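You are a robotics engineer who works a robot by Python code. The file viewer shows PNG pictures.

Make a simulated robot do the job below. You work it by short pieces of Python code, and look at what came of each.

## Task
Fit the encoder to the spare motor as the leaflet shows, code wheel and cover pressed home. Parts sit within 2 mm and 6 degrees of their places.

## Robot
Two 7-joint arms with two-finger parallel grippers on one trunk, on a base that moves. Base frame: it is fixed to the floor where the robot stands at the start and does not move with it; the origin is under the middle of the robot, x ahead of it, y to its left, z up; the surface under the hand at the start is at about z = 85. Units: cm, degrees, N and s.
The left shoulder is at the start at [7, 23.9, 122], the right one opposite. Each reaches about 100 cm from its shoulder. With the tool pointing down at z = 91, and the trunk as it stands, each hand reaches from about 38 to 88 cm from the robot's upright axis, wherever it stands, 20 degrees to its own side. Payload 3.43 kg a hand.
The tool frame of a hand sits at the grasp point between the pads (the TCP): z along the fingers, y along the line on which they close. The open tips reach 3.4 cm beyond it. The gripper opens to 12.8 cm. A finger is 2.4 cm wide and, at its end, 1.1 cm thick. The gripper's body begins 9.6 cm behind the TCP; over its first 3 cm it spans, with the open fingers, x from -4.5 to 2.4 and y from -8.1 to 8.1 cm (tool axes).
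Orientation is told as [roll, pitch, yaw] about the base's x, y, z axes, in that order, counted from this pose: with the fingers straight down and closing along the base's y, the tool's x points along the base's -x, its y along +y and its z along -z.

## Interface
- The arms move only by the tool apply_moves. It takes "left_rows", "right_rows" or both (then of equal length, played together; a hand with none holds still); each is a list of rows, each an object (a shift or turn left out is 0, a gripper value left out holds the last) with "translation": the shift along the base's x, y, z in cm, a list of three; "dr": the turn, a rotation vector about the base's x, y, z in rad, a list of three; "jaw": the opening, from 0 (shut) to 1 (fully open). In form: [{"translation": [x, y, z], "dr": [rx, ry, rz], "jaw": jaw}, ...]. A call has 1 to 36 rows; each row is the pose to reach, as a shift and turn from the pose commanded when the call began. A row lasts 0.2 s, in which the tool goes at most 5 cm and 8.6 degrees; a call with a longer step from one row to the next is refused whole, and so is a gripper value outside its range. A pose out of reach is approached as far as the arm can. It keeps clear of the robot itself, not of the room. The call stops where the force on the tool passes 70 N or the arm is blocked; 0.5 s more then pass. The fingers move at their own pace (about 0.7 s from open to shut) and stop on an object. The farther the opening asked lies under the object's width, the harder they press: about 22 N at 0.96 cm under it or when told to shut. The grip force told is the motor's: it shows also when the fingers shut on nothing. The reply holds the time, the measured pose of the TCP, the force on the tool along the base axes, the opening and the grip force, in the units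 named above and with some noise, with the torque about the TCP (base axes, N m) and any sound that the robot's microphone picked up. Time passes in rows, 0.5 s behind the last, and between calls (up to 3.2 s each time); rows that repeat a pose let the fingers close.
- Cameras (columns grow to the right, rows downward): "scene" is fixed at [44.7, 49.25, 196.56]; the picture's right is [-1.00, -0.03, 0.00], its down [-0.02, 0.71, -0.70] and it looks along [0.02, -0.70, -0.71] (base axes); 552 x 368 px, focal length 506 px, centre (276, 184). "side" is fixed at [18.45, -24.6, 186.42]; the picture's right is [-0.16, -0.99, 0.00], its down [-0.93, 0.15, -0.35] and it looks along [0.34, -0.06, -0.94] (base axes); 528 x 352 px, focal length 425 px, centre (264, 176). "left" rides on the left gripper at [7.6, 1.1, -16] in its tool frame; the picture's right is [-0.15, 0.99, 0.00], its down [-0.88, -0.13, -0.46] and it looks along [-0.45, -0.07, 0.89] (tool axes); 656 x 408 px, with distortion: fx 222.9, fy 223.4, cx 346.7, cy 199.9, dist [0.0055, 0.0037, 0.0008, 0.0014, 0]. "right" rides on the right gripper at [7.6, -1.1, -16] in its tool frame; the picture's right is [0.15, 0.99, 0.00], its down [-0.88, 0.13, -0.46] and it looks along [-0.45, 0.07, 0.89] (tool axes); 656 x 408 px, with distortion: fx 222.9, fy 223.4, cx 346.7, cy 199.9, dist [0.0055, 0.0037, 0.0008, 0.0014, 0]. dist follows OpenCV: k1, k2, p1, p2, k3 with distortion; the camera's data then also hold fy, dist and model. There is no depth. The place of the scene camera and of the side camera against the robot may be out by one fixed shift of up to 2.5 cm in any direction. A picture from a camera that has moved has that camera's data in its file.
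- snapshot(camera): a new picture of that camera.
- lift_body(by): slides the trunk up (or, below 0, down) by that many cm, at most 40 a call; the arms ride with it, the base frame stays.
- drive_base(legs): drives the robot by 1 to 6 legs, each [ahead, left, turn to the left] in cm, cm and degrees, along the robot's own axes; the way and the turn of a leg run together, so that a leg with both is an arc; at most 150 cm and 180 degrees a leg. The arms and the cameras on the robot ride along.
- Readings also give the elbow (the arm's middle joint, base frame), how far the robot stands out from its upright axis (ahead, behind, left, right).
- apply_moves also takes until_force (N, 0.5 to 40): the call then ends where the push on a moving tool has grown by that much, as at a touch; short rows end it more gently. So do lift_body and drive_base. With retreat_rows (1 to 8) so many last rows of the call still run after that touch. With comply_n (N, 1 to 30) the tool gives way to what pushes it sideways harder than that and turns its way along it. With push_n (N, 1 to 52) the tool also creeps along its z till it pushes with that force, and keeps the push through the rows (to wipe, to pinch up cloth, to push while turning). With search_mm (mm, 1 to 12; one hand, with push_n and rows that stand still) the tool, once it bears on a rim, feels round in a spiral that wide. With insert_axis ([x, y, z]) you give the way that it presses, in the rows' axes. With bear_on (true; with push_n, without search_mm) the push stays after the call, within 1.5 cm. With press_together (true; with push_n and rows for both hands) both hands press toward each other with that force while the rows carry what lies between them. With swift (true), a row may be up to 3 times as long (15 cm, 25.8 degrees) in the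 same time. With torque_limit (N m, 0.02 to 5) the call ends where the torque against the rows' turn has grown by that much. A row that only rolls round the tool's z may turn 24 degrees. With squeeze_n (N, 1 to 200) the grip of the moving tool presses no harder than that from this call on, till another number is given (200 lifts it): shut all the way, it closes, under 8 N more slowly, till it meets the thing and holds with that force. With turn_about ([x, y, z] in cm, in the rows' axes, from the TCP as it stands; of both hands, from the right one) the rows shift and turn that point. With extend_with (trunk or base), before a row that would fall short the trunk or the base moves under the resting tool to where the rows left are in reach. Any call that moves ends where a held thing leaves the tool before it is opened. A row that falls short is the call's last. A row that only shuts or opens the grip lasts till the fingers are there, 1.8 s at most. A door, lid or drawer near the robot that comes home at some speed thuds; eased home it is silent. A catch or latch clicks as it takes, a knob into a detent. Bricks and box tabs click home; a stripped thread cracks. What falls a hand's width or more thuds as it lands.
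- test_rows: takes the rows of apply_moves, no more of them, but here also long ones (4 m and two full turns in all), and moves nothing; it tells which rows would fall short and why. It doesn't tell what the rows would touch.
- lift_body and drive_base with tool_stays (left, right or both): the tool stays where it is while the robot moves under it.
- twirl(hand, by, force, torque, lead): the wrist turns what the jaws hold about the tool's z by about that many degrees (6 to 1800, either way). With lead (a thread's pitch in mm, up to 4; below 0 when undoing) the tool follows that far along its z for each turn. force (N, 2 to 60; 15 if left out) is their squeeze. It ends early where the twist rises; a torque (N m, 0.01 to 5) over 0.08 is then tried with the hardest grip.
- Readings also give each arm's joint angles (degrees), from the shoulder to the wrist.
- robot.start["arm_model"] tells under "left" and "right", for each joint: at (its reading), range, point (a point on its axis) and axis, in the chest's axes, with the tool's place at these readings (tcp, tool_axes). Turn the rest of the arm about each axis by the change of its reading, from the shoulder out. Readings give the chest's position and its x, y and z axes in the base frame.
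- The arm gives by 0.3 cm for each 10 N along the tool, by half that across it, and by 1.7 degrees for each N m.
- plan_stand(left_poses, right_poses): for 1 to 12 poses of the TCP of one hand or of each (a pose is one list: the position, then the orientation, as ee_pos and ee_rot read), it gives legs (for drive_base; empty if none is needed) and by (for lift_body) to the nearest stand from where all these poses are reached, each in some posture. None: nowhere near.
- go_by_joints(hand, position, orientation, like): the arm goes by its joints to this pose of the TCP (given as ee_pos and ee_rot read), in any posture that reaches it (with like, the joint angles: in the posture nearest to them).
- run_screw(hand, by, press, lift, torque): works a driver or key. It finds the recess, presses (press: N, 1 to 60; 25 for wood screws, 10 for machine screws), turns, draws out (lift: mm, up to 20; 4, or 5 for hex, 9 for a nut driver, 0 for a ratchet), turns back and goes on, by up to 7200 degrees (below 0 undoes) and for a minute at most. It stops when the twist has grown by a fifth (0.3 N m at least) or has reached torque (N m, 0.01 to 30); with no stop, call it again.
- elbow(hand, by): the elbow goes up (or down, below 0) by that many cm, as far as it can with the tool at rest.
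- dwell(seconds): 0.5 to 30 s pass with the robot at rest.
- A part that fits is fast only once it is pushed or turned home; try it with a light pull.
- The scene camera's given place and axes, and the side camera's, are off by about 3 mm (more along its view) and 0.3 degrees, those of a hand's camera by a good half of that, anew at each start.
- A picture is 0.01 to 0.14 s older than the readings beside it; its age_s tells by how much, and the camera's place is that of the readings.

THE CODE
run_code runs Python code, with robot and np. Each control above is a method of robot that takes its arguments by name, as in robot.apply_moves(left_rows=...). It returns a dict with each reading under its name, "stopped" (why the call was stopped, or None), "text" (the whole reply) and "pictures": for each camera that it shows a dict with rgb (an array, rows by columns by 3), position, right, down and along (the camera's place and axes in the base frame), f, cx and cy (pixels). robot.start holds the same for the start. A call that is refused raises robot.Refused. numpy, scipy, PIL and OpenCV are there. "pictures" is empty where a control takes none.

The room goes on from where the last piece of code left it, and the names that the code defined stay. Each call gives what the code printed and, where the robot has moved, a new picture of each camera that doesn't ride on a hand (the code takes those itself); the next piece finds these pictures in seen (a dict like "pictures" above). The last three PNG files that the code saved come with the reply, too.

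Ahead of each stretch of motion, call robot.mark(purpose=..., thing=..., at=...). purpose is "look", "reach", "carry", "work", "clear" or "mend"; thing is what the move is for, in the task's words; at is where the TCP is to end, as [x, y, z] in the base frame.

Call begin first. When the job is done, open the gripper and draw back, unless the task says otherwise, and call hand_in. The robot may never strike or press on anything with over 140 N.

Request:
begin()

```text
The code runs in /workdir/runs/start0.
clock: 0.0
left_ee_pos: [58.96, -1.47, 116.66]
left_ee_rot: [0.1, 0.0, 0.0]
left_ft_force: [0.7, -0.1, 0.6]
left_ft_torque: [0.01, 0.0, 0.01]
left_finger_gap: 12.8
left_grip_force: 0.1
left_joint angles: [103.5, 12.3, -80.7, 87.1, -77.3, 102.5, -102.8]
left_elbow: [48.46, 29.94, 132.6]
right_ee_pos: [36.19, -48.41, 117.12]
right_ee_rot: [0.1, 0.1, 0.0]
right_ft_force: [-0.2, -0.3, -0.8]
right_ft_torque: [-0.01, 0.02, 0.03]
right_finger_gap: 12.83
right_grip_force: 0.0
right_joint angles: [15.2, 119.1, -3.9, 124.8, -59.8, 84.3, -151.7]
right_elbow: [4.52, -61.53, 142.64]
trunk travel left (down, up): [-70.0, 24.0]
robot x, y, heading: [0.05, 0.23, -0.2]
stands out: [63.7, 29.9, 36.8, 70.4]
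chest position: [0.33, -0.21, 121.9]
chest axes: [[1.0, 0.0, -0.0032], [0.0, 1.0, 0.0018], [0.0032, -0.0018, 1.0]]
at 0 s; pictures: scene, side
```

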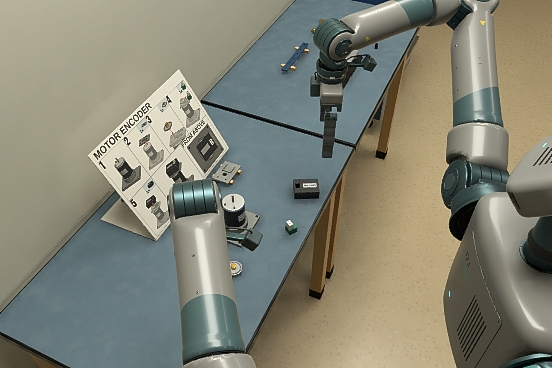

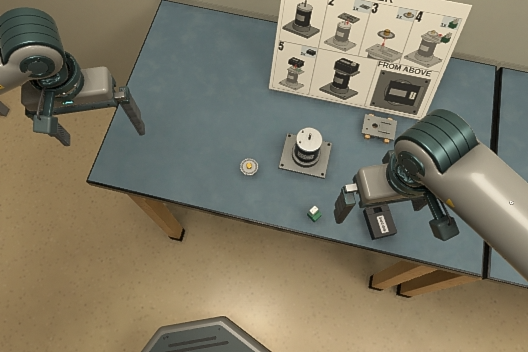

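```python
from PIL import Image
import cv2, os
print(os.getcwd())
print(robot.start.keys())
def save(p,name,scale=1,crop=None):
    im=Image.fromarray(np.asarray(p['rgb']).astype(np.uint8))
    if crop: im=im.crop(crop)
    if scale!=1: im=im.resize((int(im.width*scale),int(im.height*scale)),Image.LANCZOS)
    im.save(name)
pics={}
for c in ['scene','side','left','right']:
    r=robot.snapshot(camera=c)
    p=r['pictures'][c]; pics[c]=p
    print(c,{k:v for k,v in p.items() if k!='rgb'})
save(pics['left'],'l.png',2); save(pics['right'],'r.png',2); save(pics['side'],'s.png',3)
print(robot.start['arm_model'])
```

```text
/workdir/runs/start0
dict_keys(['stopped', 'text', 'clock', 'left_ee_pos', 'left_ee_rot', 'left_ft_force', 'left_ft_torque', 'left_finger_gap', 'left_grip_force', 'left_joint angles', 'left_elbow', 'right_ee_pos', 'right_ee_rot', 'right_ft_force', 'right_ft_torque', 'right_finger_gap', 'right_grip_force', 'right_joint angles', 'right_elbow', 'trunk travel left (down, up)', 'robot x, y, heading', 'stands out', 'chest position', 'chest axes', 'pictures', 'arm_model'])
scene {'position': array([ 44.7 ,  49.25, 196.56]), 'right': array([-0.9996, -0.0283,  0.    ]), 'down': array([-0.0202,  0.714 , -0.6998]), 'along': array([ 0.0198, -0.6995, -0.7143]), 'f': 505.5, 'cx': 276.0, 'cy': 184.0, 'age_s': 0.101}
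side {'position': array([ 18.45, -24.6 , 186.42]), 'right': array([-0.1616, -0.9869,  0.    ]), 'down': array([-0.9256,  0.1516, -0.3467]), 'along': array([ 0.3422, -0.056 , -0.938 ]), 'f': 424.7, 'cx': 264.0, 'cy': 176.0, 'age_s': 0.049}
left {'position': array([ 51.4 ,  -0.4 , 132.54]), 'right': array([0.1476, 0.989 , 0.001 ]), 'down': array([ 0.8802, -0.1318,  0.456 ]), 'along': array([ 0.4511, -0.0664, -0.89  ]), 'f': 222.9, 'cx': 346.7, 'cy': 199.9, 'fy': 223.4, 'dist': array([0.0055, 0.0037, 0.0008, 0.0014, 0.    ]), 'model': 'radial', 'age_s': 0.026}
right {'position': array([ 28.68, -49.49, 133.25]), 'right': array([-0.1472,  0.9892,  0.0021]), 'down': array([0.881 , 0.1301, 0.4549]), 'along': array([ 0.4497,  0.0688, -0.8905]), 'f': 222.9, 'cx': 346.7, 'cy': 199.9, 'fy': 223.4, 'dist': array([0.0055, 0.0037, 0.0008, 0.0014, 0.    ]), 'model': 'radial', 'age_s': 0.028}
{'left': {'at': [103.46, 12.32, -80.69, 87.09, -77.31, 102.5, -102.77], 'range': [[-66.0, 170.0], [-23.0, 147.0], [-147.0, 147.0], [2.0, 144.0], [-164.0, 164.0], [-115.0, 115.0], [-172.0, 172.0]], 'point': [[6.61, 16.55, 0.03], [6.61, 24.16, 0.01], [18.81, 26.91, 2.97], [47.83, 30.17, 10.55], [53.2, 20.78, 13.64], [58.11, -1.0, 18.68], [58.14, -1.02, 13.18]], 'axis': [[0.0, -1.0, 0.0018], [-0.2359, 0.0017, 0.9718], [-0.9494, -0.2137, -0.2301], [0.2664, -0.1598, -0.9505], [-0.2143, 0.9516, -0.2201], [0.9753, 0.2208, 0.0051], [-0.0058, 0.0026, 1.0]], 'slides': [False, False, False, False, False, False, False], 'tcp': [58.24, -1.06, -4.92], 'tool_axes': [[-1.0, 0.0002, -0.0058], [0.0002, 1.0, -0.0026], [0.0058, -0.0026, -1.0]]}, 'right': {'at': [15.25, 119.06, -3.86, 124.76, -59.76, 84.26, -151.74], 'range': [[-66.0, 170.0], [-23.0, 147.0], [-147.0, 147.0], [2.0, 144.0], [-164.0, 164.0], [-115.0, 115.0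], [-172.0, 172.0]], 'point': [[6.61, -16.11, 0.09], [6.61, -23.72, 0.1], [4.95, -34.95, 6.14], [4.27, -61.24, 20.9], [15.18, -58.57, 21.52], [35.25, -47.78, 19.31], [35.28, -47.79, 13.81]], 'axis': [[0.0, -1.0, 0.0018], [-0.964, -0.0005, -0.2661], [-0.1292, -0.8733, 0.4697], [-0.1671, 0.4861, 0.8578], [0.8767, 0.4713, -0.0963], [-0.4738, 0.8806, -0.0043], [0.0053, -0.002, -1.0]], 'slides': [False, False, False, False, False, False, False], 'tcp': [35.37, -47.83, -4.29], 'tool_axes': [[-1.0, -0.0005, -0.0053], [-0.0004, 1.0, -0.002], [0.0053, -0.002, -1.0]]}}
at 0 s; pictures: l.png, r.png, s.png
```

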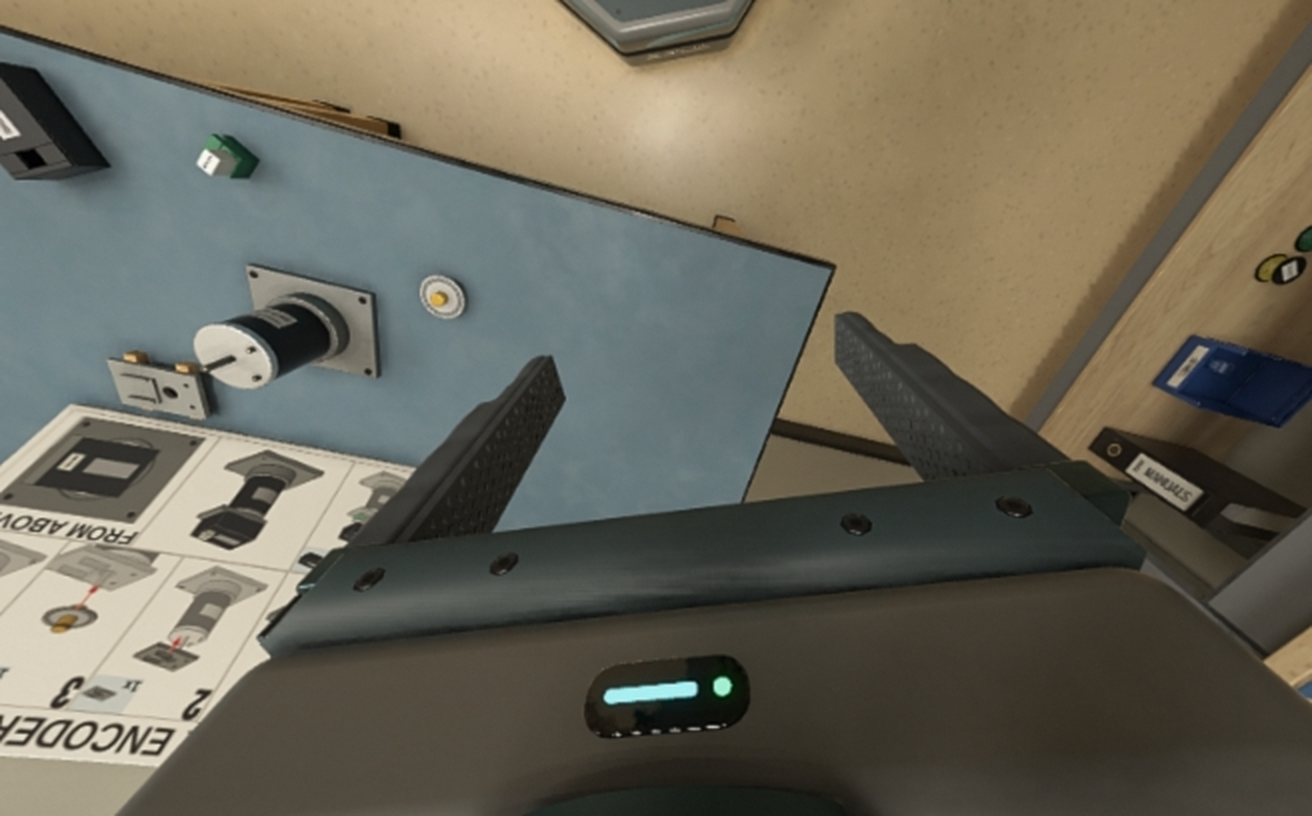

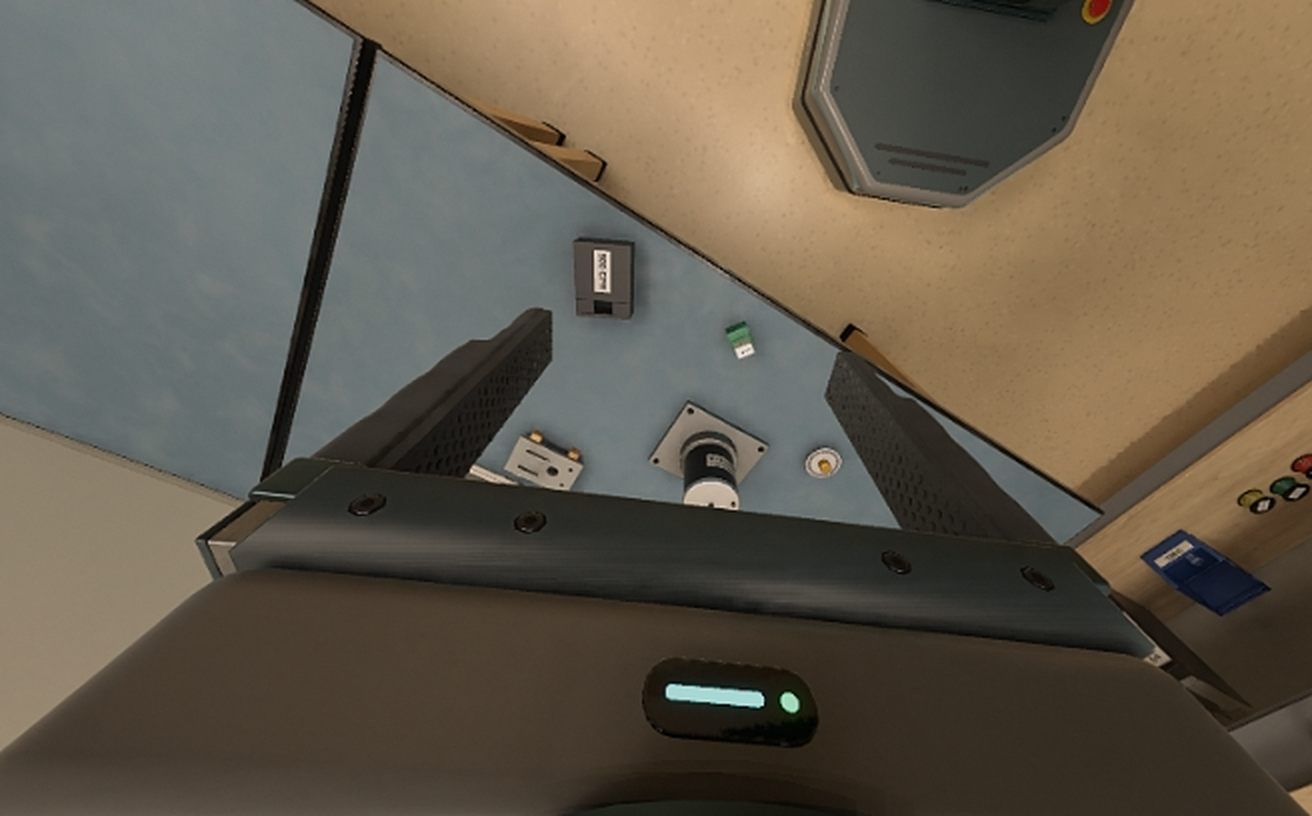

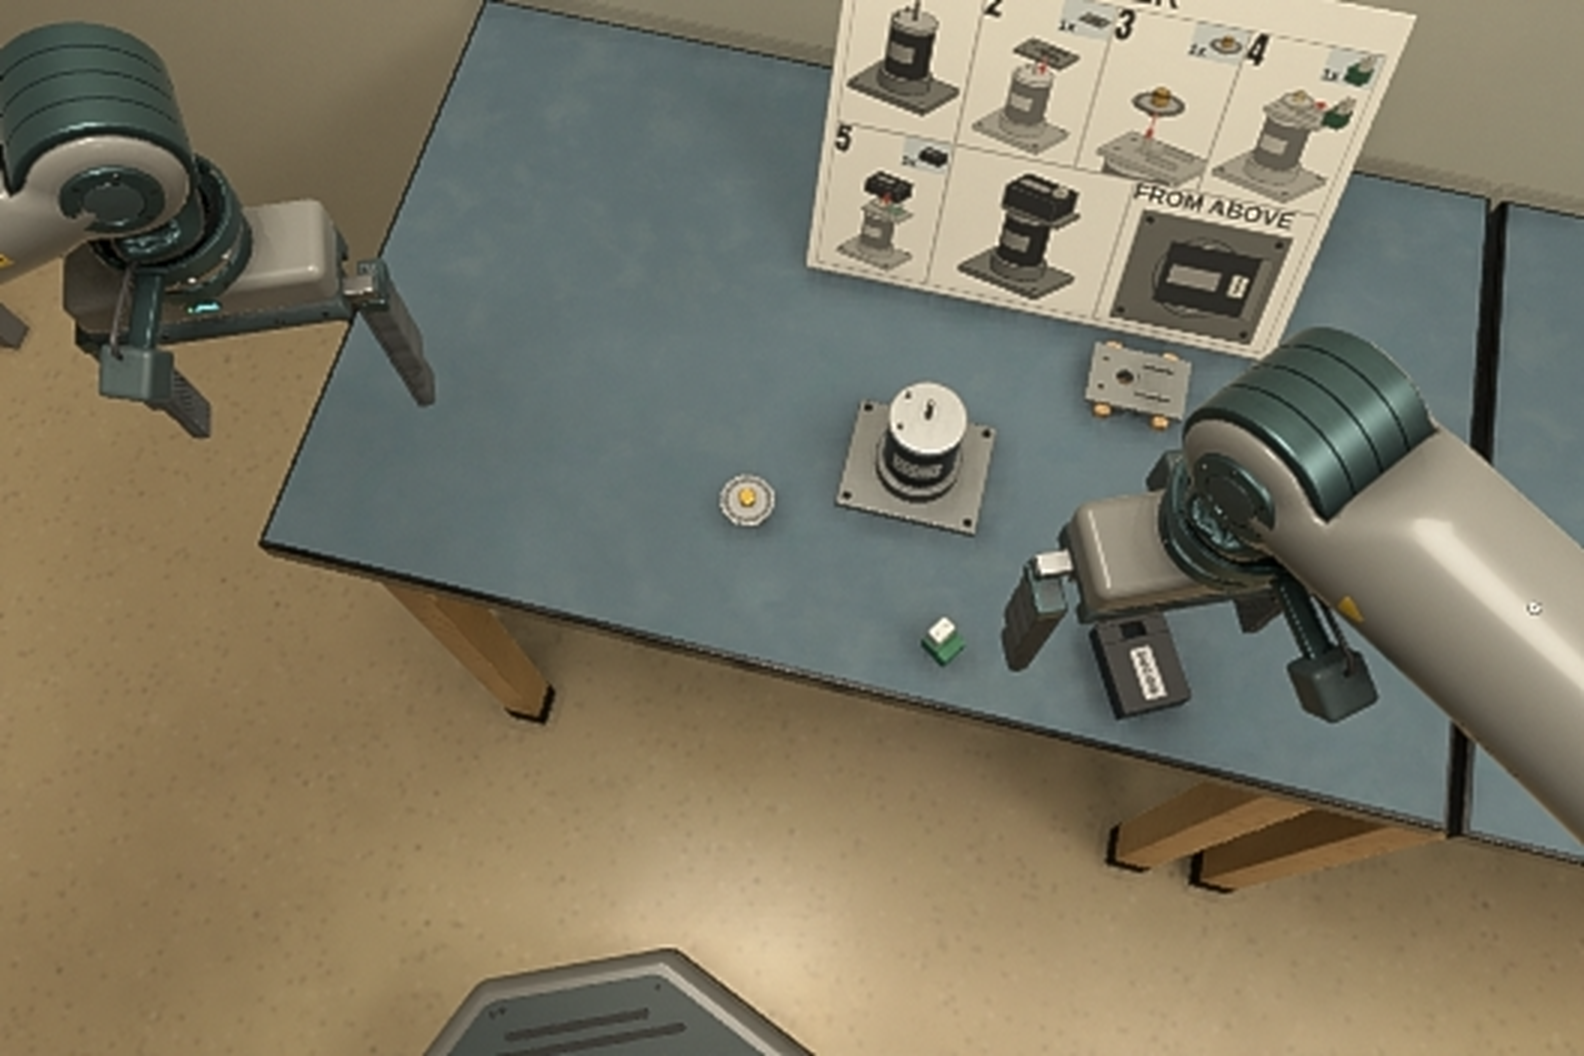

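```python
def avg(c,n=8):
    ps=[robot.snapshot(camera=c)['pictures'][c] for i in range(n)]
    p=dict(ps[-1]); p['rgb']=np.mean([q['rgb'].astype(float) for q in ps],0)
    for k in ['position','right','down','along']:
        p[k]=np.mean([q[k] for q in ps],0)
    p['sd']=np.std([q['rgb'].astype(float) for q in ps],0).mean()
    return p
P0={c:avg(c,12) for c in ['scene','side','left','right']}
print([P0[c]['sd'] for c in P0])
save(P0['side'],'s.png',7,(260,0,480,125))
save(P0['scene'],'c.png',7,(80,60,260,250))
im=Image.fromarray(P0['left']['rgb'].astype(np.uint8)).crop((0,190,230,408)).rotate(180).resize((230*6,218*6),Image.LANCZOS); im.save('l.png')
r=robot.snapshot(camera='left'); print(r['clock'])
```

```text
[np.float64(0.7223461377357667), np.float64(0.7164604761387916), np.float64(2.9427590809480355), np.float64(4.660888691901262)]
Traceback (most recent call last):
  File "code2", line 14, in <module>
    r=robot.snapshot(camera='left'); print(r['clock'])
                                           ~^^^^^^^^^
KeyError: 'clock'
at 0 s; pictures: s.png, c.png, l.png
```

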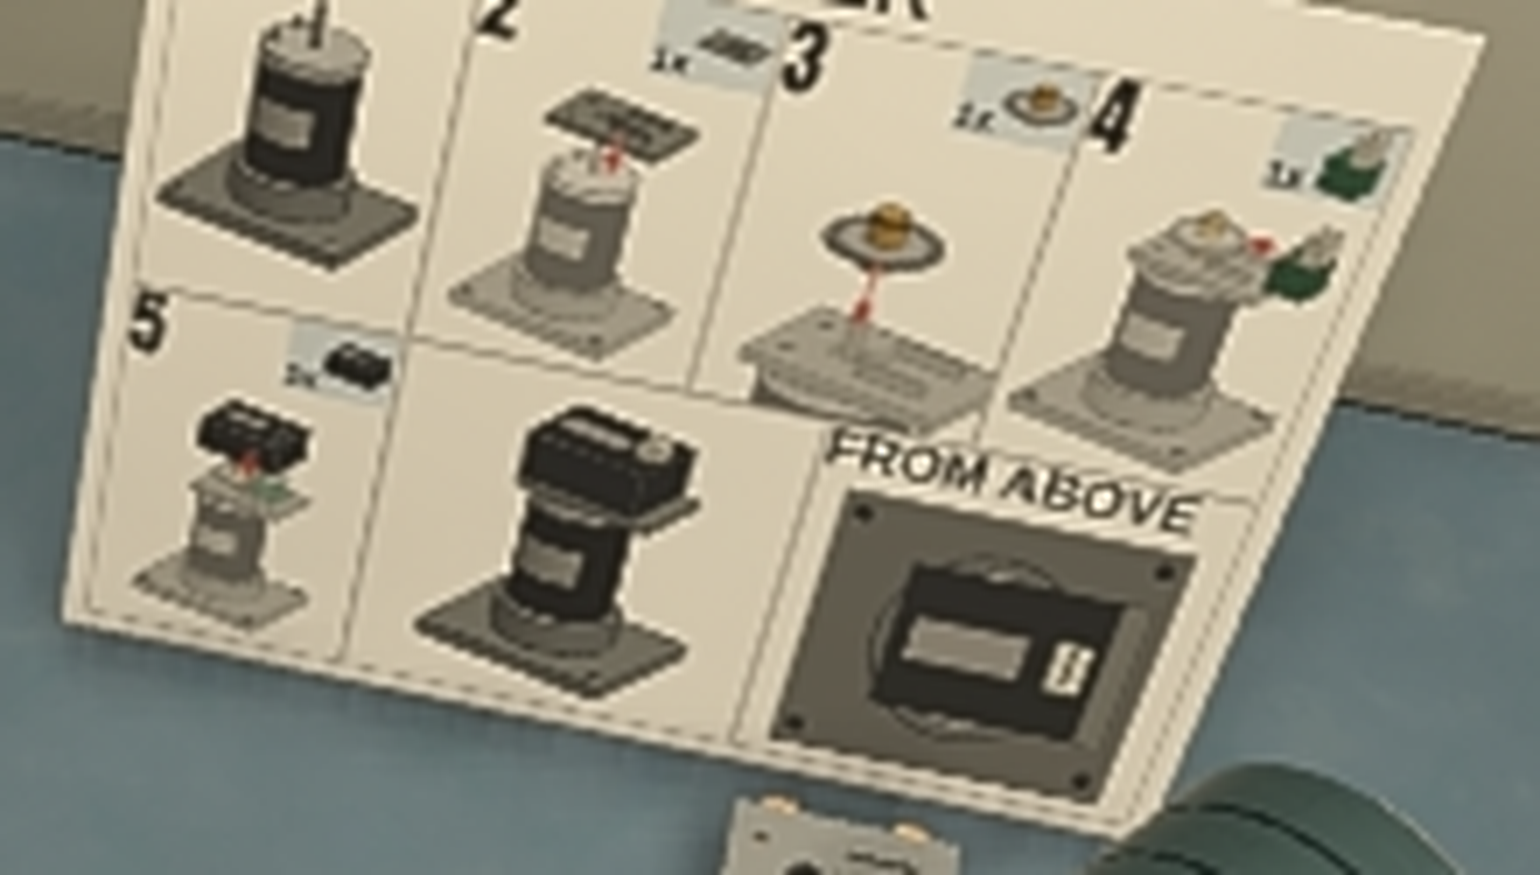

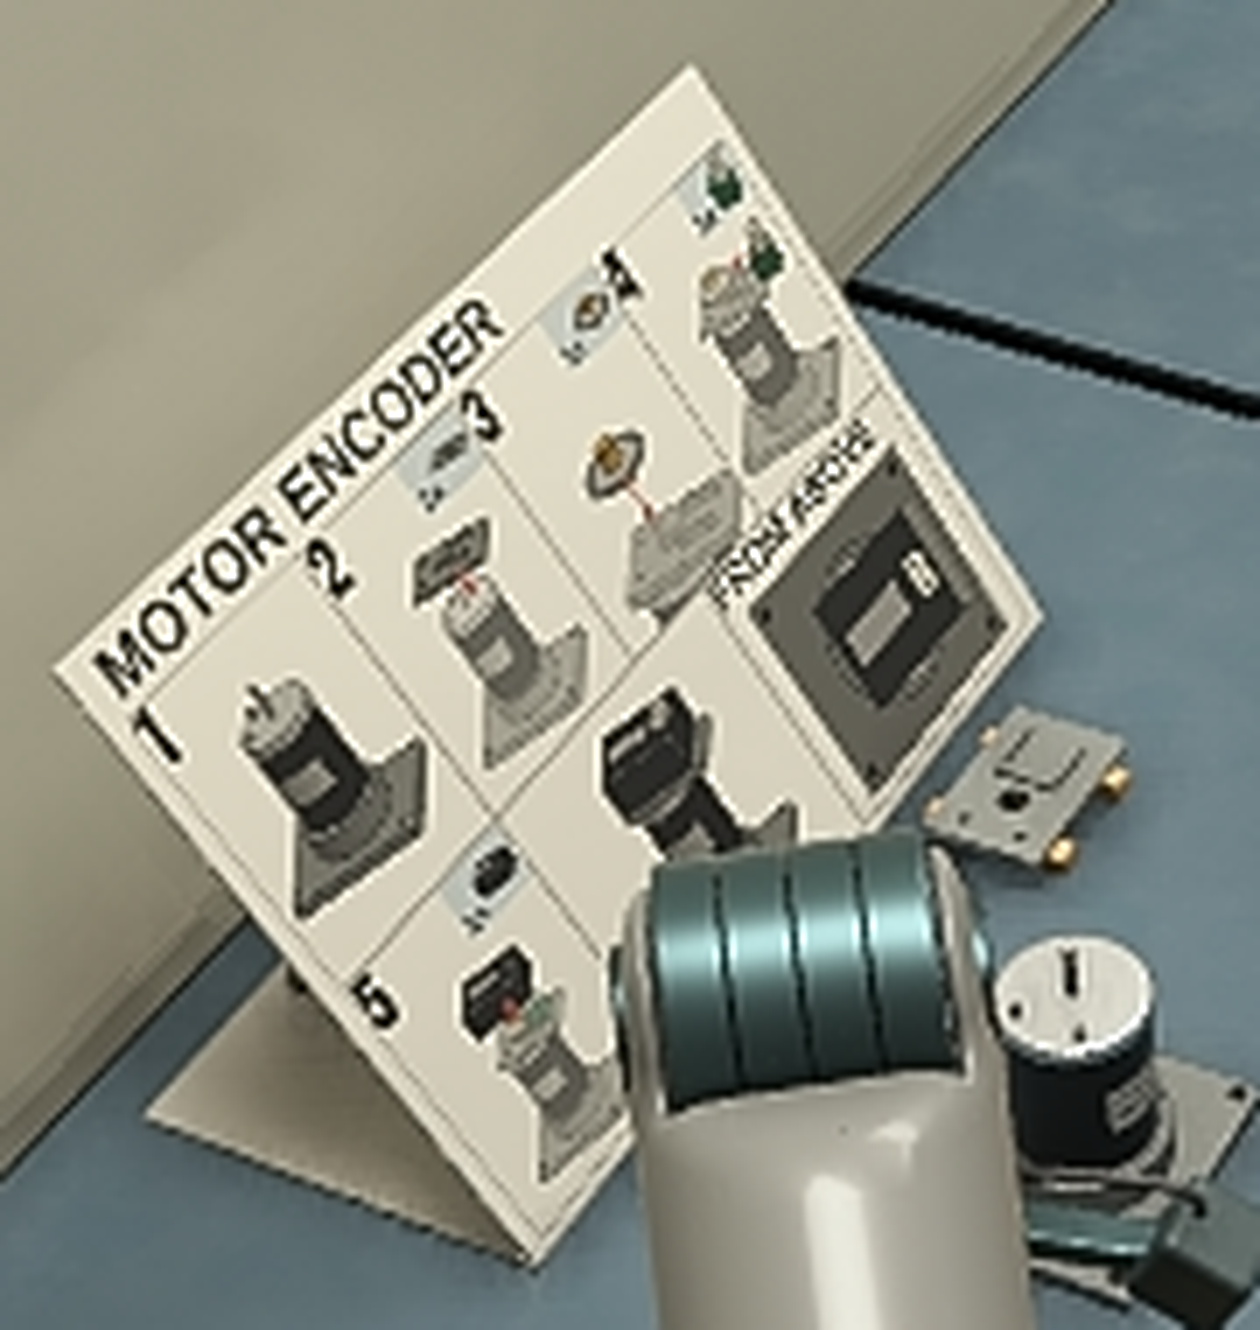

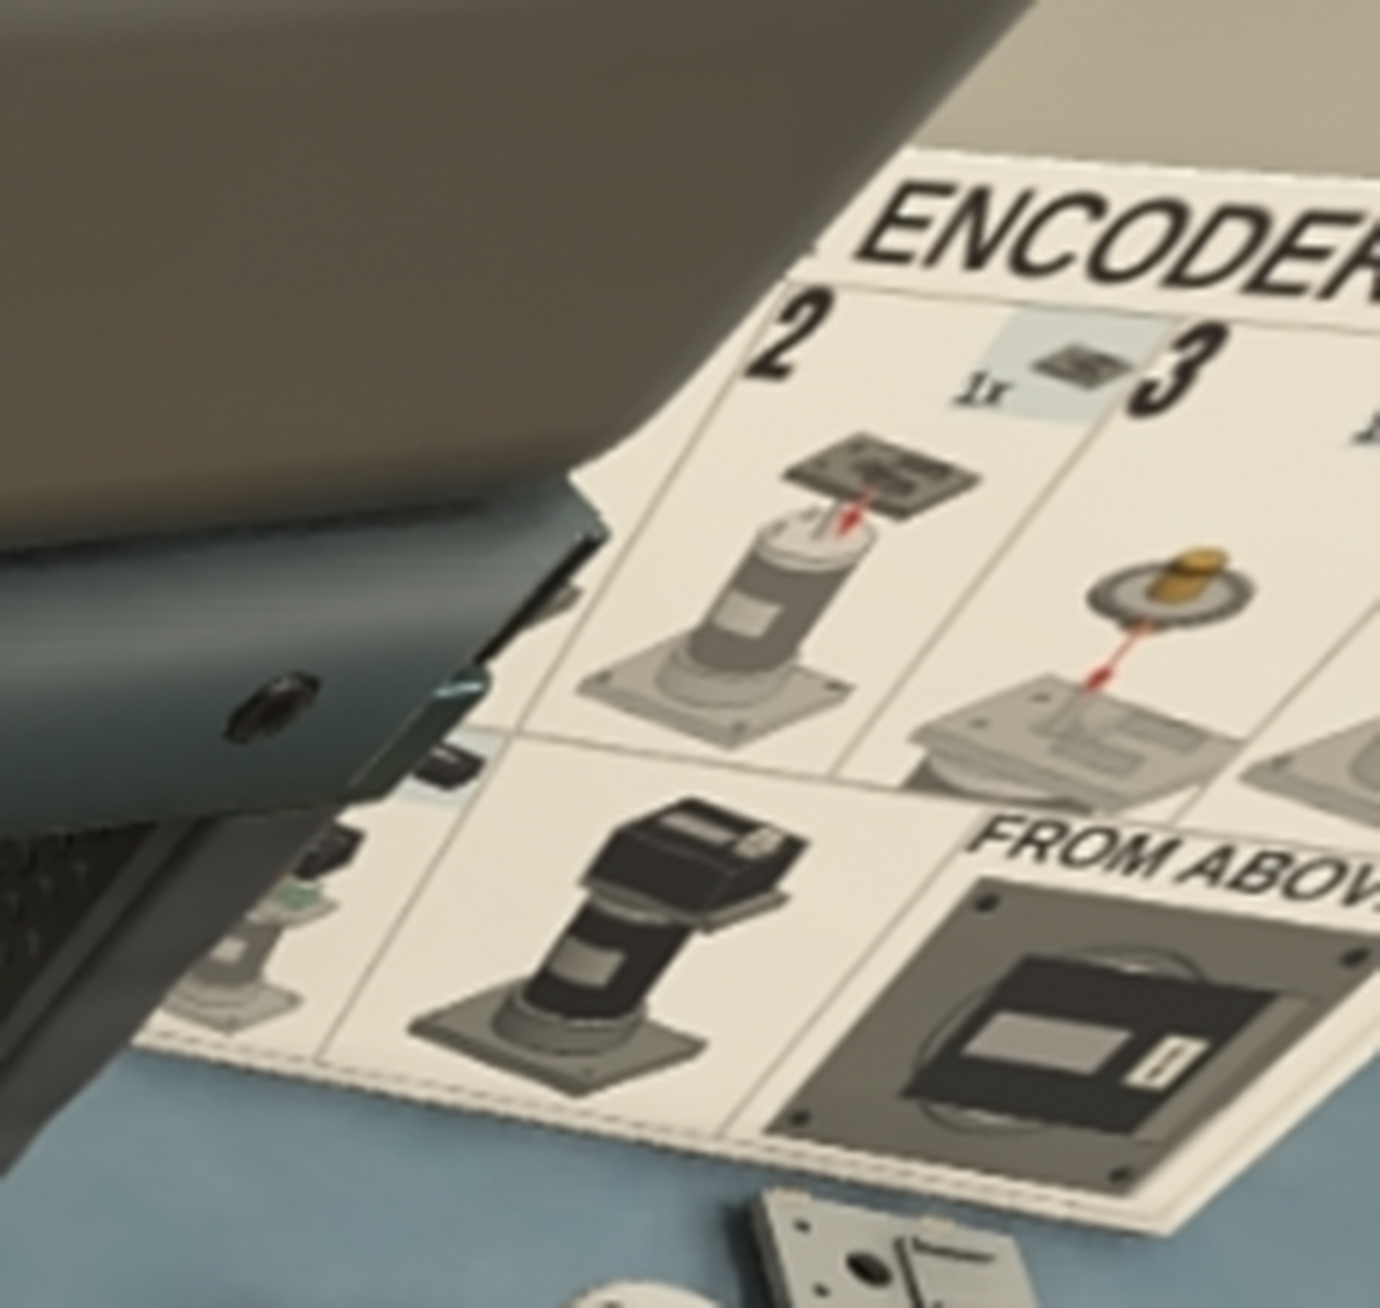

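```python
save(P0['left'],'l.png',6,(0,20,250,220))
save(P0['right'],'r.png',7,(230,110,440,265))
save(P0['side'],'s.png',8,(230,105,410,245))
```

```text
at 0 s; pictures: l.png, r.png, s.png
```

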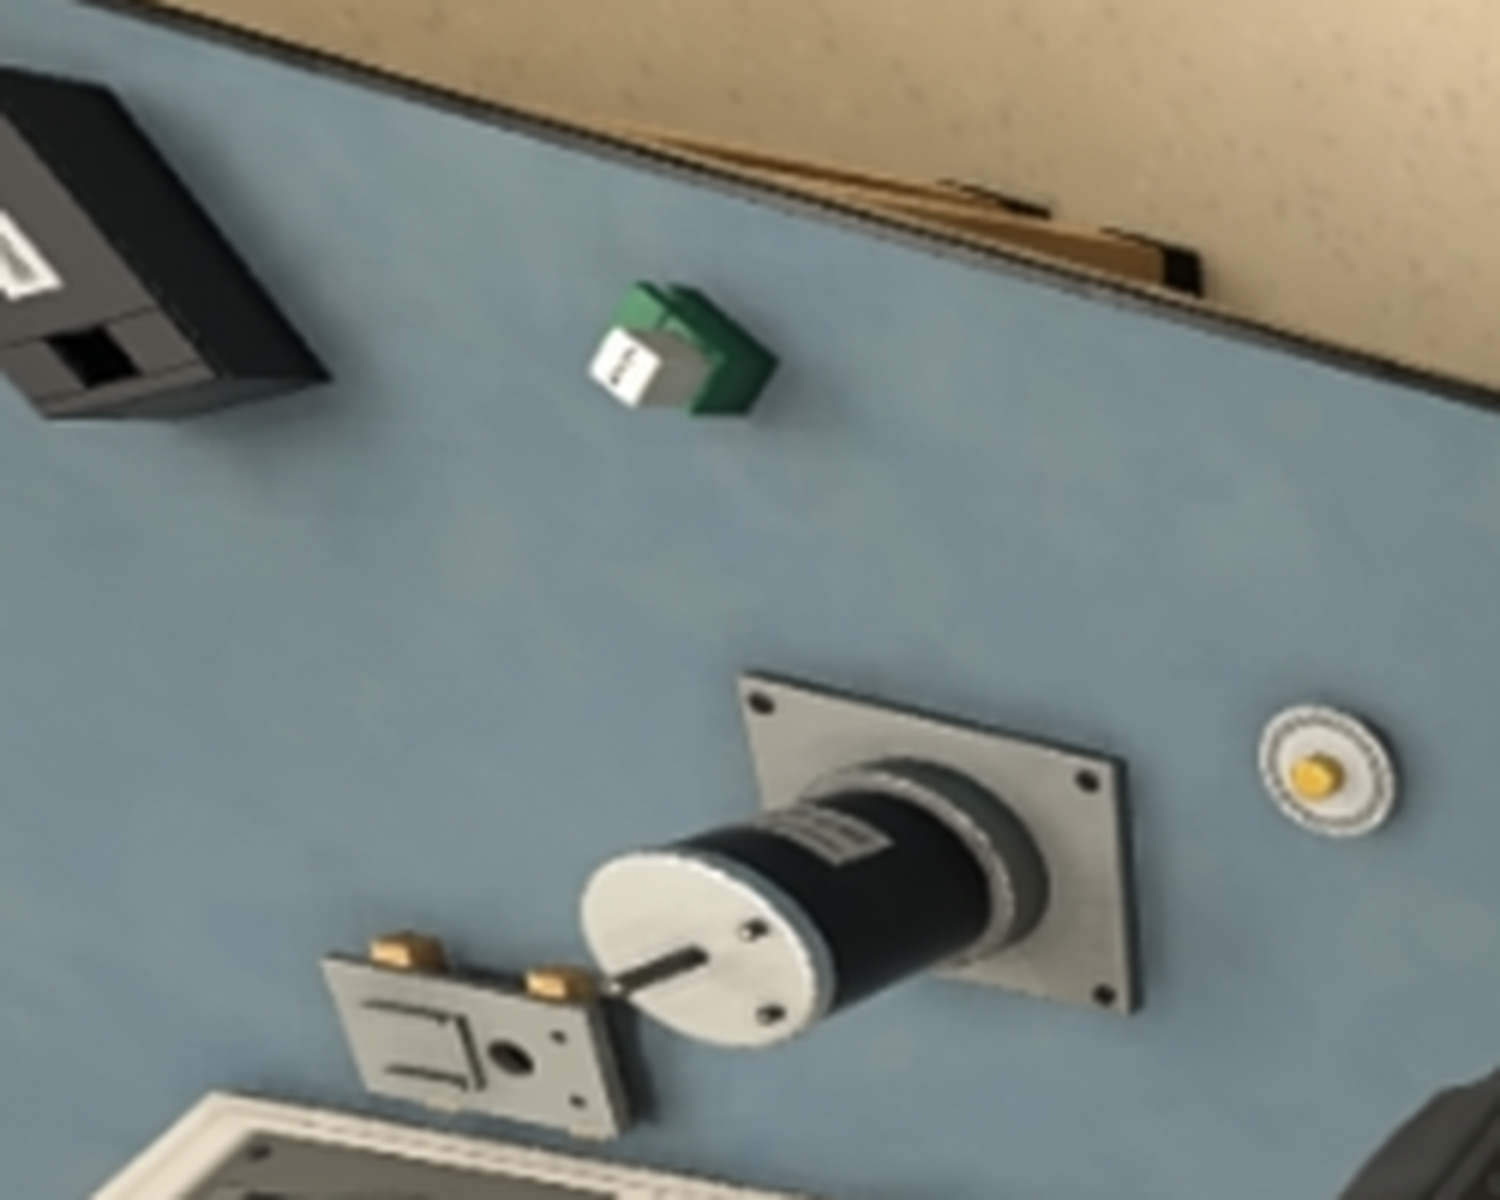

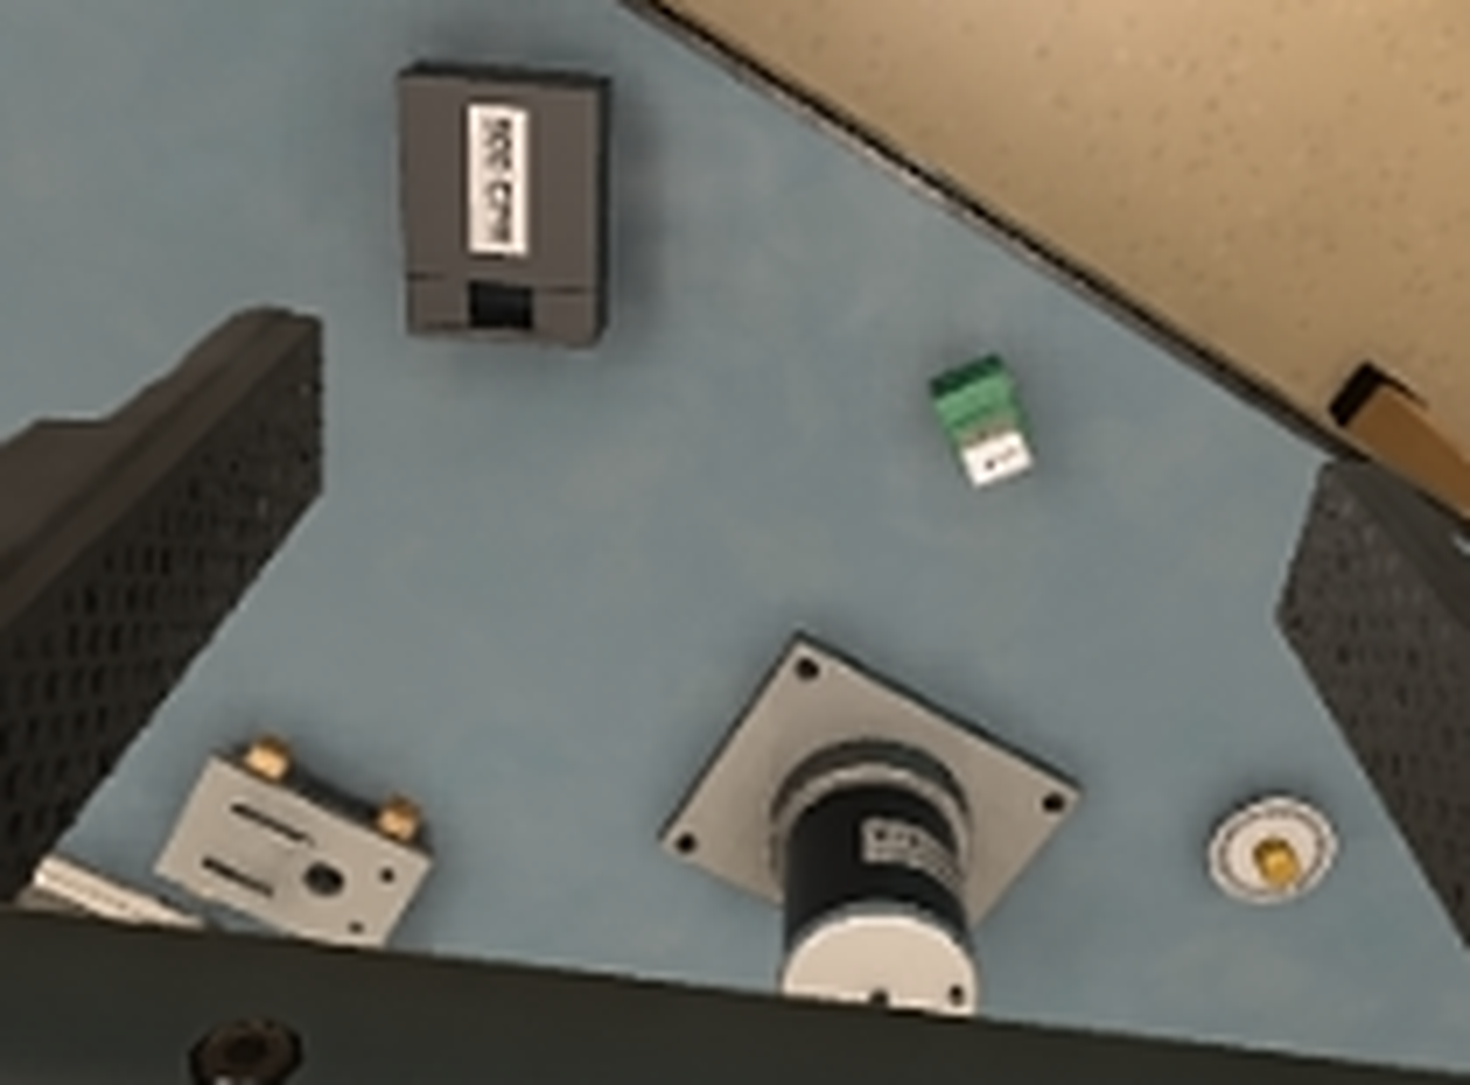

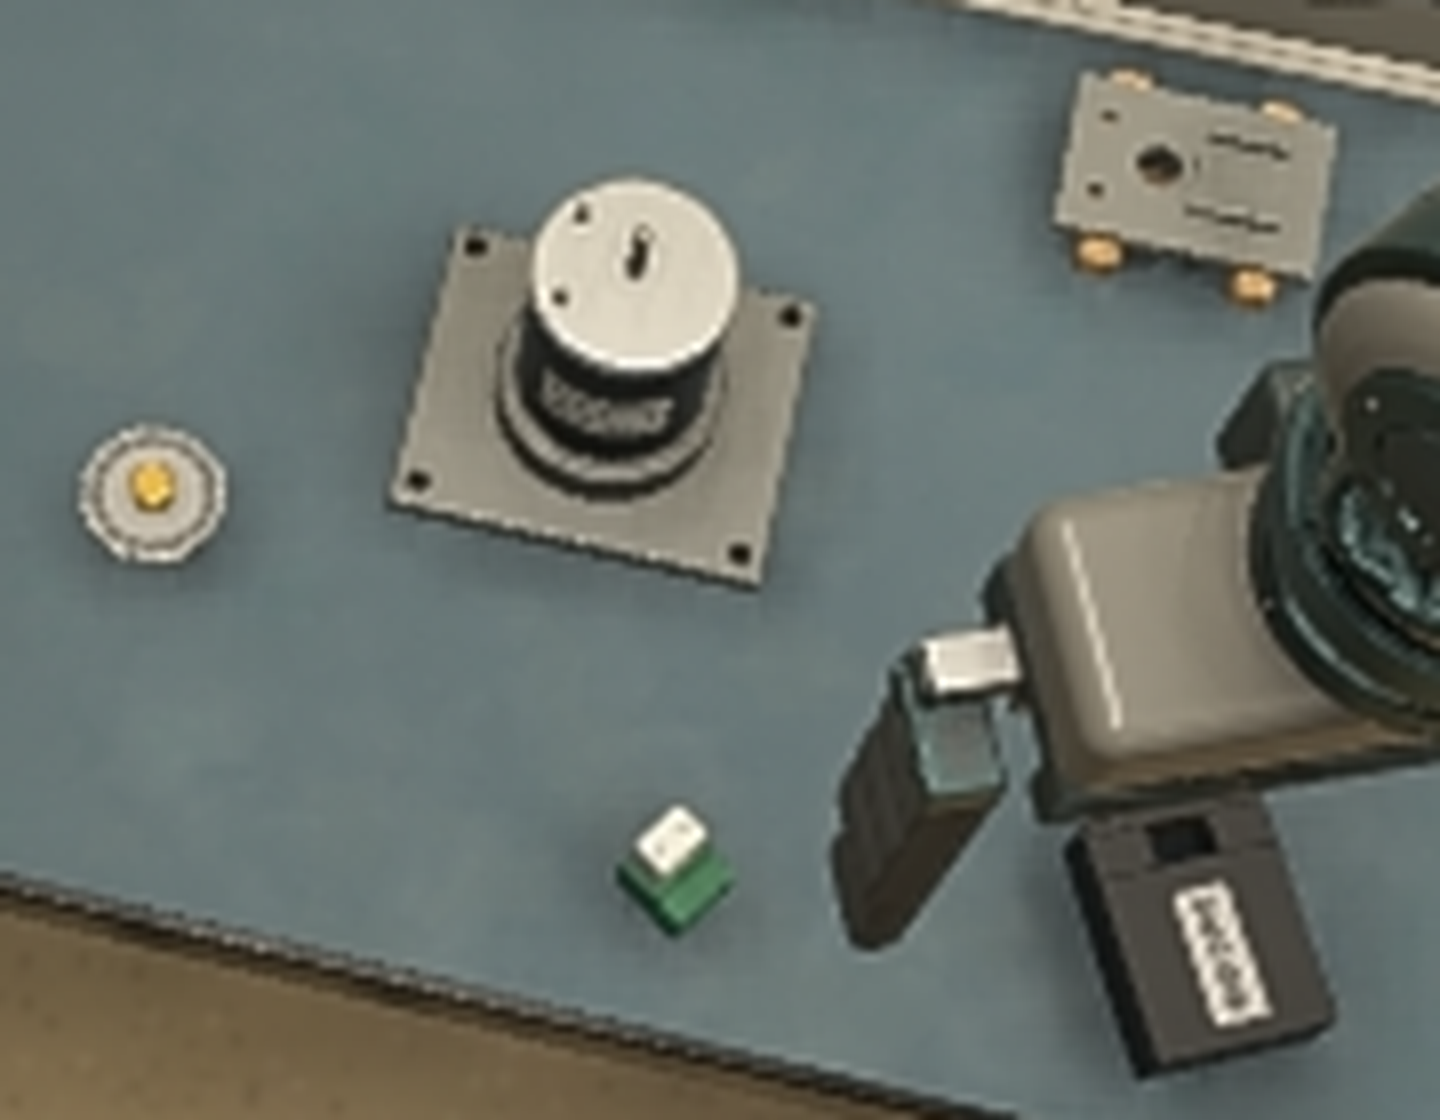

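```python
from scipy.spatial.transform import Rotation as Rot
from scipy.optimize import least_squares
np.set_printoptions(precision=3,suppress=True,linewidth=160)
def camR(p):
    M=np.array([p['right'],p['down'],p['along']],float)
    U,S,Vt=np.linalg.svd(M); return U@Vt
def proj(p,X):
    X=np.atleast_2d(X); c=(X-p['position'])@camR(p).T
    x=c[:,0]/c[:,2]; y=c[:,1]/c[:,2]
    if 'dist' in p:
        k1,k2,p1,p2,k3=p['dist']; r2=x*x+y*y; rad=1+k1*r2+k2*r2**2+k3*r2**3
        x,y=x*rad+2*p1*x*y+p2*(r2+2*x*x), y*rad+p1*(r2+2*y*y)+2*p2*x*y
    return np.stack([p['f']*x+p['cx'],p.get('fy',p['f'])*y+p['cy']],1)
def ray(p,uv):
    xd=(uv[0]-p['cx'])/p['f']; yd=(uv[1]-p['cy'])/p.get('fy',p['f']); x,y=xd,yd
    if 'dist' in p:
        k1,k2,p1,p2,k3=p['dist']
        for i in range(20):
            r2=x*x+y*y; rad=1+k1*r2+k2*r2**2+k3*r2**3
            x,y=(xd-2*p1*x*y-p2*(r2+2*x*x))/rad,(yd-p1*(r2+2*y*y)-2*p2*x*y)/rad
    d=camR(p).T@np.array([x,y,1.]); return d/np.linalg.norm(d)
def onz(p,uv,z):
    d=ray(p,uv); return p['position']+d*(z-p['position'][2])/d[2]
def tri(obs):
    A=np.zeros((3,3)); b=np.zeros(3)
    for p,uv in obs:
        d=ray(p,uv); M=np.eye(3)-np.outer(d,d); A+=M; b+=M@p['position']
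    X=np.linalg.solve(A,b)
    return X,[ (proj(p,X)[0]-uv).round(1) for p,uv in obs]
S=lambda x,y:np.array([230+x/8,105+y/8])
L=lambda x,y:np.array([x/6,20+y/6])
Rr=lambda x,y:np.array([230+x/7,110+y/7])
C=lambda x,y:np.array([80+x/7,60+y/7])
F0={'A':dict(side=S(476,245),left=L(1105,994)),
'B':dict(side=S(791,316),right=Rr(686,843)),
'C':dict(side=S(739,553),left=L(761,703),right=Rr(807,668),scene=C(1238,1093)),
'D':dict(side=S(418,481),left=L(1087,780),right=Rr(1053,803)),
'hub':dict(side=S(153,484),left=L(1312,778),right=Rr(1277,866)),
'phole':dict(side=S(1160,163),left=L(511,1057),right=Rr(324,879),scene=C(1013,800)),
'ph1':dict(side=S(1096,190),left=L(559,1037),right=Rr(387,876),scene=C(1019,836)),
'ph2':dict(side=S(1109,117),left=L(577,1101),right=Rr(356,927),scene=C(964,818)),
'conn':dict(side=S(671,839),left=L(625,367),right=Rr(997,459)),
'shaftbase':dict(side=S(636,273),left=L(700,957),scene=C(1073,993)),
'shafttip':dict(side=S(644,232),left=L(612,990),scene=C(1070,950)),
'pin1':dict(side=S(560,298),left=L(757,929),right=Rr(956,993),scene=C(1080,1035)),
'pin2':dict(side=S(582,215),left=L(772,1014),scene=C(1017,1011)),
'pc1':dict(side=S(1055,223),left=L(592,1003),right=Rr(432,857),scene=C(1035,868)),
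'pc2':dict(side=S(1310,279),left=L(322,961),right=Rr(213,757),scene=C(1128,735)),
'pc3':dict(side=S(1338,125),left=L(368,1091),right=Rr(155,870),scene=C(1018,705)),
'pc4':dict(side=S(1083,72),left=L(617,1136)),
'cov1':dict(left=L(215,378),right=Rr(594,343)),
'cov2':dict(left=L(47,416),right=Rr(408,333),side=S(1253,790)),
'cov3':dict(right=Rr(398,75),side=S(1337,1020)),
'cov4':dict(right=Rr(600,85),side=S(1152,1062)),
}
for k,o in F0.items():
    X,res=tri([(P0[c],uv) for c,uv in o.items()]); print(k,X,dict(zip(o,res)))
```

```text
A [ 65.288 -39.01   86.63 ] {'side': array([ 0.1, -1.7]), 'left': array([ 0.1, -2. ])}
B [ 61.235 -48.935  86.283] {'side': array([ 1.2, -1.6]), 'right': array([ 1.6, -1.3])}
C [ 53.494 -45.632  86.327] {'side': array([ 1.5, -1.8]), 'left': array([-1.2, -3.3]), 'right': array([ 1.7, -1.3]), 'scene': array([-2.1, -0.1])}
D [ 57.869 -36.149  86.082] {'side': array([ 1.5, -2.7]), 'left': array([ 0.7, -1.7]), 'right': array([ 1.3, -0.9])}
hub [ 58.797 -27.826  86.938] {'side': array([ 1.7, -2.7]), 'left': array([ 1. , -1.8]), 'right': array([ 1.4, -0.9])}
phole [ 64.172 -61.665  87.181] {'side': array([ 0.9, -1.2]), 'left': array([-1.8, -2.2]), 'right': array([ 1.5, -0.9]), 'scene': array([-1.6, -0.1])}
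ph1 [ 63.66  -59.411  87.177] {'side': array([ 1. , -1.6]), 'left': array([-1.8, -2.3]), 'right': array([ 1.6, -1.1]), 'scene': array([-1.5, -0.1])}
ph2 [ 66.177 -60.482  87.167] {'side': array([ 0.9, -1.6]), 'left': array([-1.7, -2.3]), 'right': array([ 1.6, -0.9]), 'scene': array([-1.5, -0.1])}
conn [ 44.404 -41.281  88.583] {'side': array([ 1.4, -3.1]), 'left': array([ 1. , -2.6]), 'right': array([ 1.1, -1.1])}
shaftbase [ 59.197 -42.092  96.029] {'side': array([-0. , -1.6]), 'left': array([-1.9, -4.3]), 'scene': array([-1.5,  0.1])}
shafttip [ 59.182 -42.034  98.598] {'side': array([-0.1, -1.2]), 'left': array([-1.9, -4.3]), 'scene': array([-1.7, -0.1])}
pin1 [ 58.872 -40.187  95.838] {'side': array([ 1.7, -1.9]), 'left': array([-1.2, -3.3]), 'right': array([ 2.1, -1.2]), 'scene': array([-1.9, -0.1])}
pin2 [ 61.149 -40.817  96.337] {'side': array([-0.1, -1.5]), 'left': array([-1.7, -3.8]), 'scene': array([-1.3,  0.2])}
pc1 [ 62.822 -57.908  86.78 ] {'side': array([ 0.9, -1.4]), 'left': array([-1.6, -1.7]), 'right': array([ 1.6, -1.3]), 'scene': array([-1.5, -0.2])}
pc2 [ 59.461 -65.445  87.344] {'side': array([ 1.2, -2. ]), 'left': array([-3.7, -3.2]), 'right': array([ 1.5, -0.9]), 'scene': array([-1.8,  0.6])}
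pc3 [ 64.582 -67.668  87.265] {'side': array([ 0.6, -1.3]), 'left': array([-2.5, -2.4]), 'right': array([ 1.4, -1. ]), 'scene': array([-1.7, -0.1])}
pc4 [ 68.007 -59.828  87.085] {'side': array([-0. , -1.5]), 'left': array([-0. , -1.7])}
cov1 [ 43.262 -54.052  87.71 ] {'left': array([ 0. , -0.7]), 'right': array([-0.3,  0.5])}
cov2 [ 43.328 -59.202  87.669] {'left': array([ 0.3, -2.4]), 'right': array([ 1.6, -1.3]), 'side': array([ 1.5, -3.2])}
cov3 [ 36.925 -61.493  81.281] {'right': array([ 0.1, -2.3]), 'side': array([-0.5, -1.9])}
cov4 [ 36.223 -55.026  82.542] {'right': array([ 0.1, -1.7]), 'side': array([-0.4, -1.4])}
at 0 s; pictures: none, as the robot has not moved
```

```python
def adj(p,dp,dr):
    q=dict(p); R=camR(p)@Rot.from_rotvec(dr).as_matrix().T
    q['position']=p['position']+dp; q['right'],q['down'],q['along']=R
    return q
F=dict(F0)
for k in ['cov1','cov2','cov3','cov4','pin1','pin2','pc2']: F.pop(k)
keys=list(F); cams=['scene','side','left','right']
X0=np.array([tri([(P0[c],uv) for c,uv in F[k].items()])[0] for k in keys])
def unpack(x):
    sh=x[:3]; Q={}
    for i,c in enumerate(cams):
        d=x[3+6*i:9+6*i]; Q[c]=adj(P0[c],d[:3]+(sh if i<2 else 0),d[3:])
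    return Q,x[27:].reshape(-1,3)
def res(x):
    Q,X=unpack(x); r=[x[:3]/1.5]
    for i,c in enumerate(cams):
        d=x[3+6*i:9+6*i]; s=1 if i<2 else .6
        r+= [d[:3]/(.3*s), d[3:]/np.radians(.3*s)]
    for k,Xk in zip(keys,X):
        for c,uv in F[k].items(): r.append((proj(Q[c],Xk)[0]-uv)/.3)
    z=[X[keys.index(k),2] for k in 'ABCD']; r.append((np.array(z)-np.mean(z))/.03)
    z=[X[keys.index(k),2] for k in ['ph1','ph2','pc1','pc3','pc4']]; r.append((np.array(z)-np.mean(z))/.05)
    return np.concatenate(r)
sol=least_squares(res,np.r_[np.zeros(27),X0.ravel()],loss='soft_l1')
Q0,XX=unpack(sol.x); print(sol.x[:3],sol.x[3:27].reshape(4,6),sol.cost)
for k,o in F0.items():
    X,rs=tri([(Q0[c],uv) for c,uv in o.items()]); print(k,X,dict(zip(o,rs)))
```

```text
[ 1.326 -0.782 -0.31 ] [[ 0.047 -0.015  0.021  0.002  0.    -0.001]
 [-0.006 -0.013 -0.033 -0.     0.002 -0.001]
 [-0.066  0.038  0.03   0.    -0.001  0.   ]
 [ 0.05  -0.027 -0.026 -0.     0.    -0.   ]] 12.031626933835748
A [ 65.971 -39.788  85.993] {'side': array([-0. ,  0.2]), 'left': array([-0. ,  0.2])}
B [ 61.831 -49.339  86.108] {'side': array([ 0., -0.]), 'right': array([ 0., -0.])}
C [ 54.107 -46.01   86.077] {'side': array([0.1, 0.1]), 'left': array([-0.1, -0.1]), 'right': array([-0. ,  0.2]), 'scene': array([0. , 0.2])}
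D [ 58.188 -36.469  86.059] {'side': array([ 0. , -0.1]), 'left': array([-0. ,  0.1]), 'right': array([ 0. , -0.1])}
hub [ 59.111 -28.153  86.926] {'side': array([ 0. , -0.1]), 'left': array([-0.,  0.]), 'right': array([ 0. , -0.1])}
phole [ 64.886 -62.209  86.748] {'side': array([0. , 0.2]), 'left': array([0.1, 0.2]), 'right': array([-0. ,  0.1]), 'scene': array([ 0., -0.])}
ph1 [ 64.367 -59.934  86.759] {'side': array([ 0. , -0.2]), 'left': array([-0. ,  0.1]), 'right': array([ 0. , -0.1]), 'scene': array([0.1, 0.1])}
ph2 [ 66.903 -61.025  86.731] {'side': array([ 0. , -0.2]), 'left': array([ 0.1, -0.1]), 'right': array([0., 0.]), 'scene': array([0.1, 0. ])}
conn [ 44.709 -41.555  88.681] {'side': array([-0., -0.]), 'left': array([ 0. , -0.2]), 'right': array([-0.1,  0.1])}
shaftbase [ 60.056 -42.928  95.416] {'side': array([ 0. , -0.2]), 'left': array([-0.1, -0.3]), 'scene': array([-0.,  0.])}
shafttip [ 60.036 -42.866  98.021] {'side': array([-0.1,  0.2]), 'left': array([ 0.3, -0.1]), 'scene': array([-0.1, -0.2])}
pin1 [ 59.509 -40.566  95.609] {'side': array([ 0.2, -0.1]), 'left': array([0.1, 0.1]), 'right': array([0. , 0.2]), 'scene': array([0.2, 0.2])}
pin2 [ 62.041 -41.688  95.669] {'side': array([ 0. , -0.2]), 'left': array([-0.1, -0. ]), 'scene': array([0.1, 0.1])}
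pc1 [ 63.518 -58.414  86.375] {'side': array([-0.1,  0.1]), 'left': array([0.1, 0.7]), 'right': array([ 0.1, -0.3]), 'scene': array([ 0.2, -0. ])}
pc2 [ 60.152 -66.002  86.908] {'side': array([ 0.4, -0.4]), 'left': array([-1.2, -0.6]), 'right': array([0. , 0.2]), 'scene': array([-0.2,  0.7])}
pc3 [ 65.311 -68.265  86.798] {'side': array([-0.1,  0. ]), 'left': array([-0.3, -0.2]), 'right': array([-0.1, -0. ]), 'scene': array([-0.2,  0. ])}
pc4 [ 68.576 -60.552  86.749] {'side': array([0. , 0.1]), 'left': array([0. , 0.1])}
cov1 [ 43.271 -54.088  87.677] {'left': array([ 0. , -0.5]), 'right': array([-0.2,  0.4])}
cov2 [ 43.645 -59.461  87.703] {'left': array([ 0.2, -0.1]), 'right': array([ 0.5, -0.1]), 'side': array([ 0.5, -0.3])}
cov3 [ 36.548 -60.311  86.606] {'right': array([ 0., -0.]), 'side': array([-0., -0.])}
cov4 [ 36.134 -54.634  86.373] {'right': array([-0. ,  0.6]), 'side': array([0.1, 0.5])}
at 0 s; pictures: none, as the robot has not moved
```

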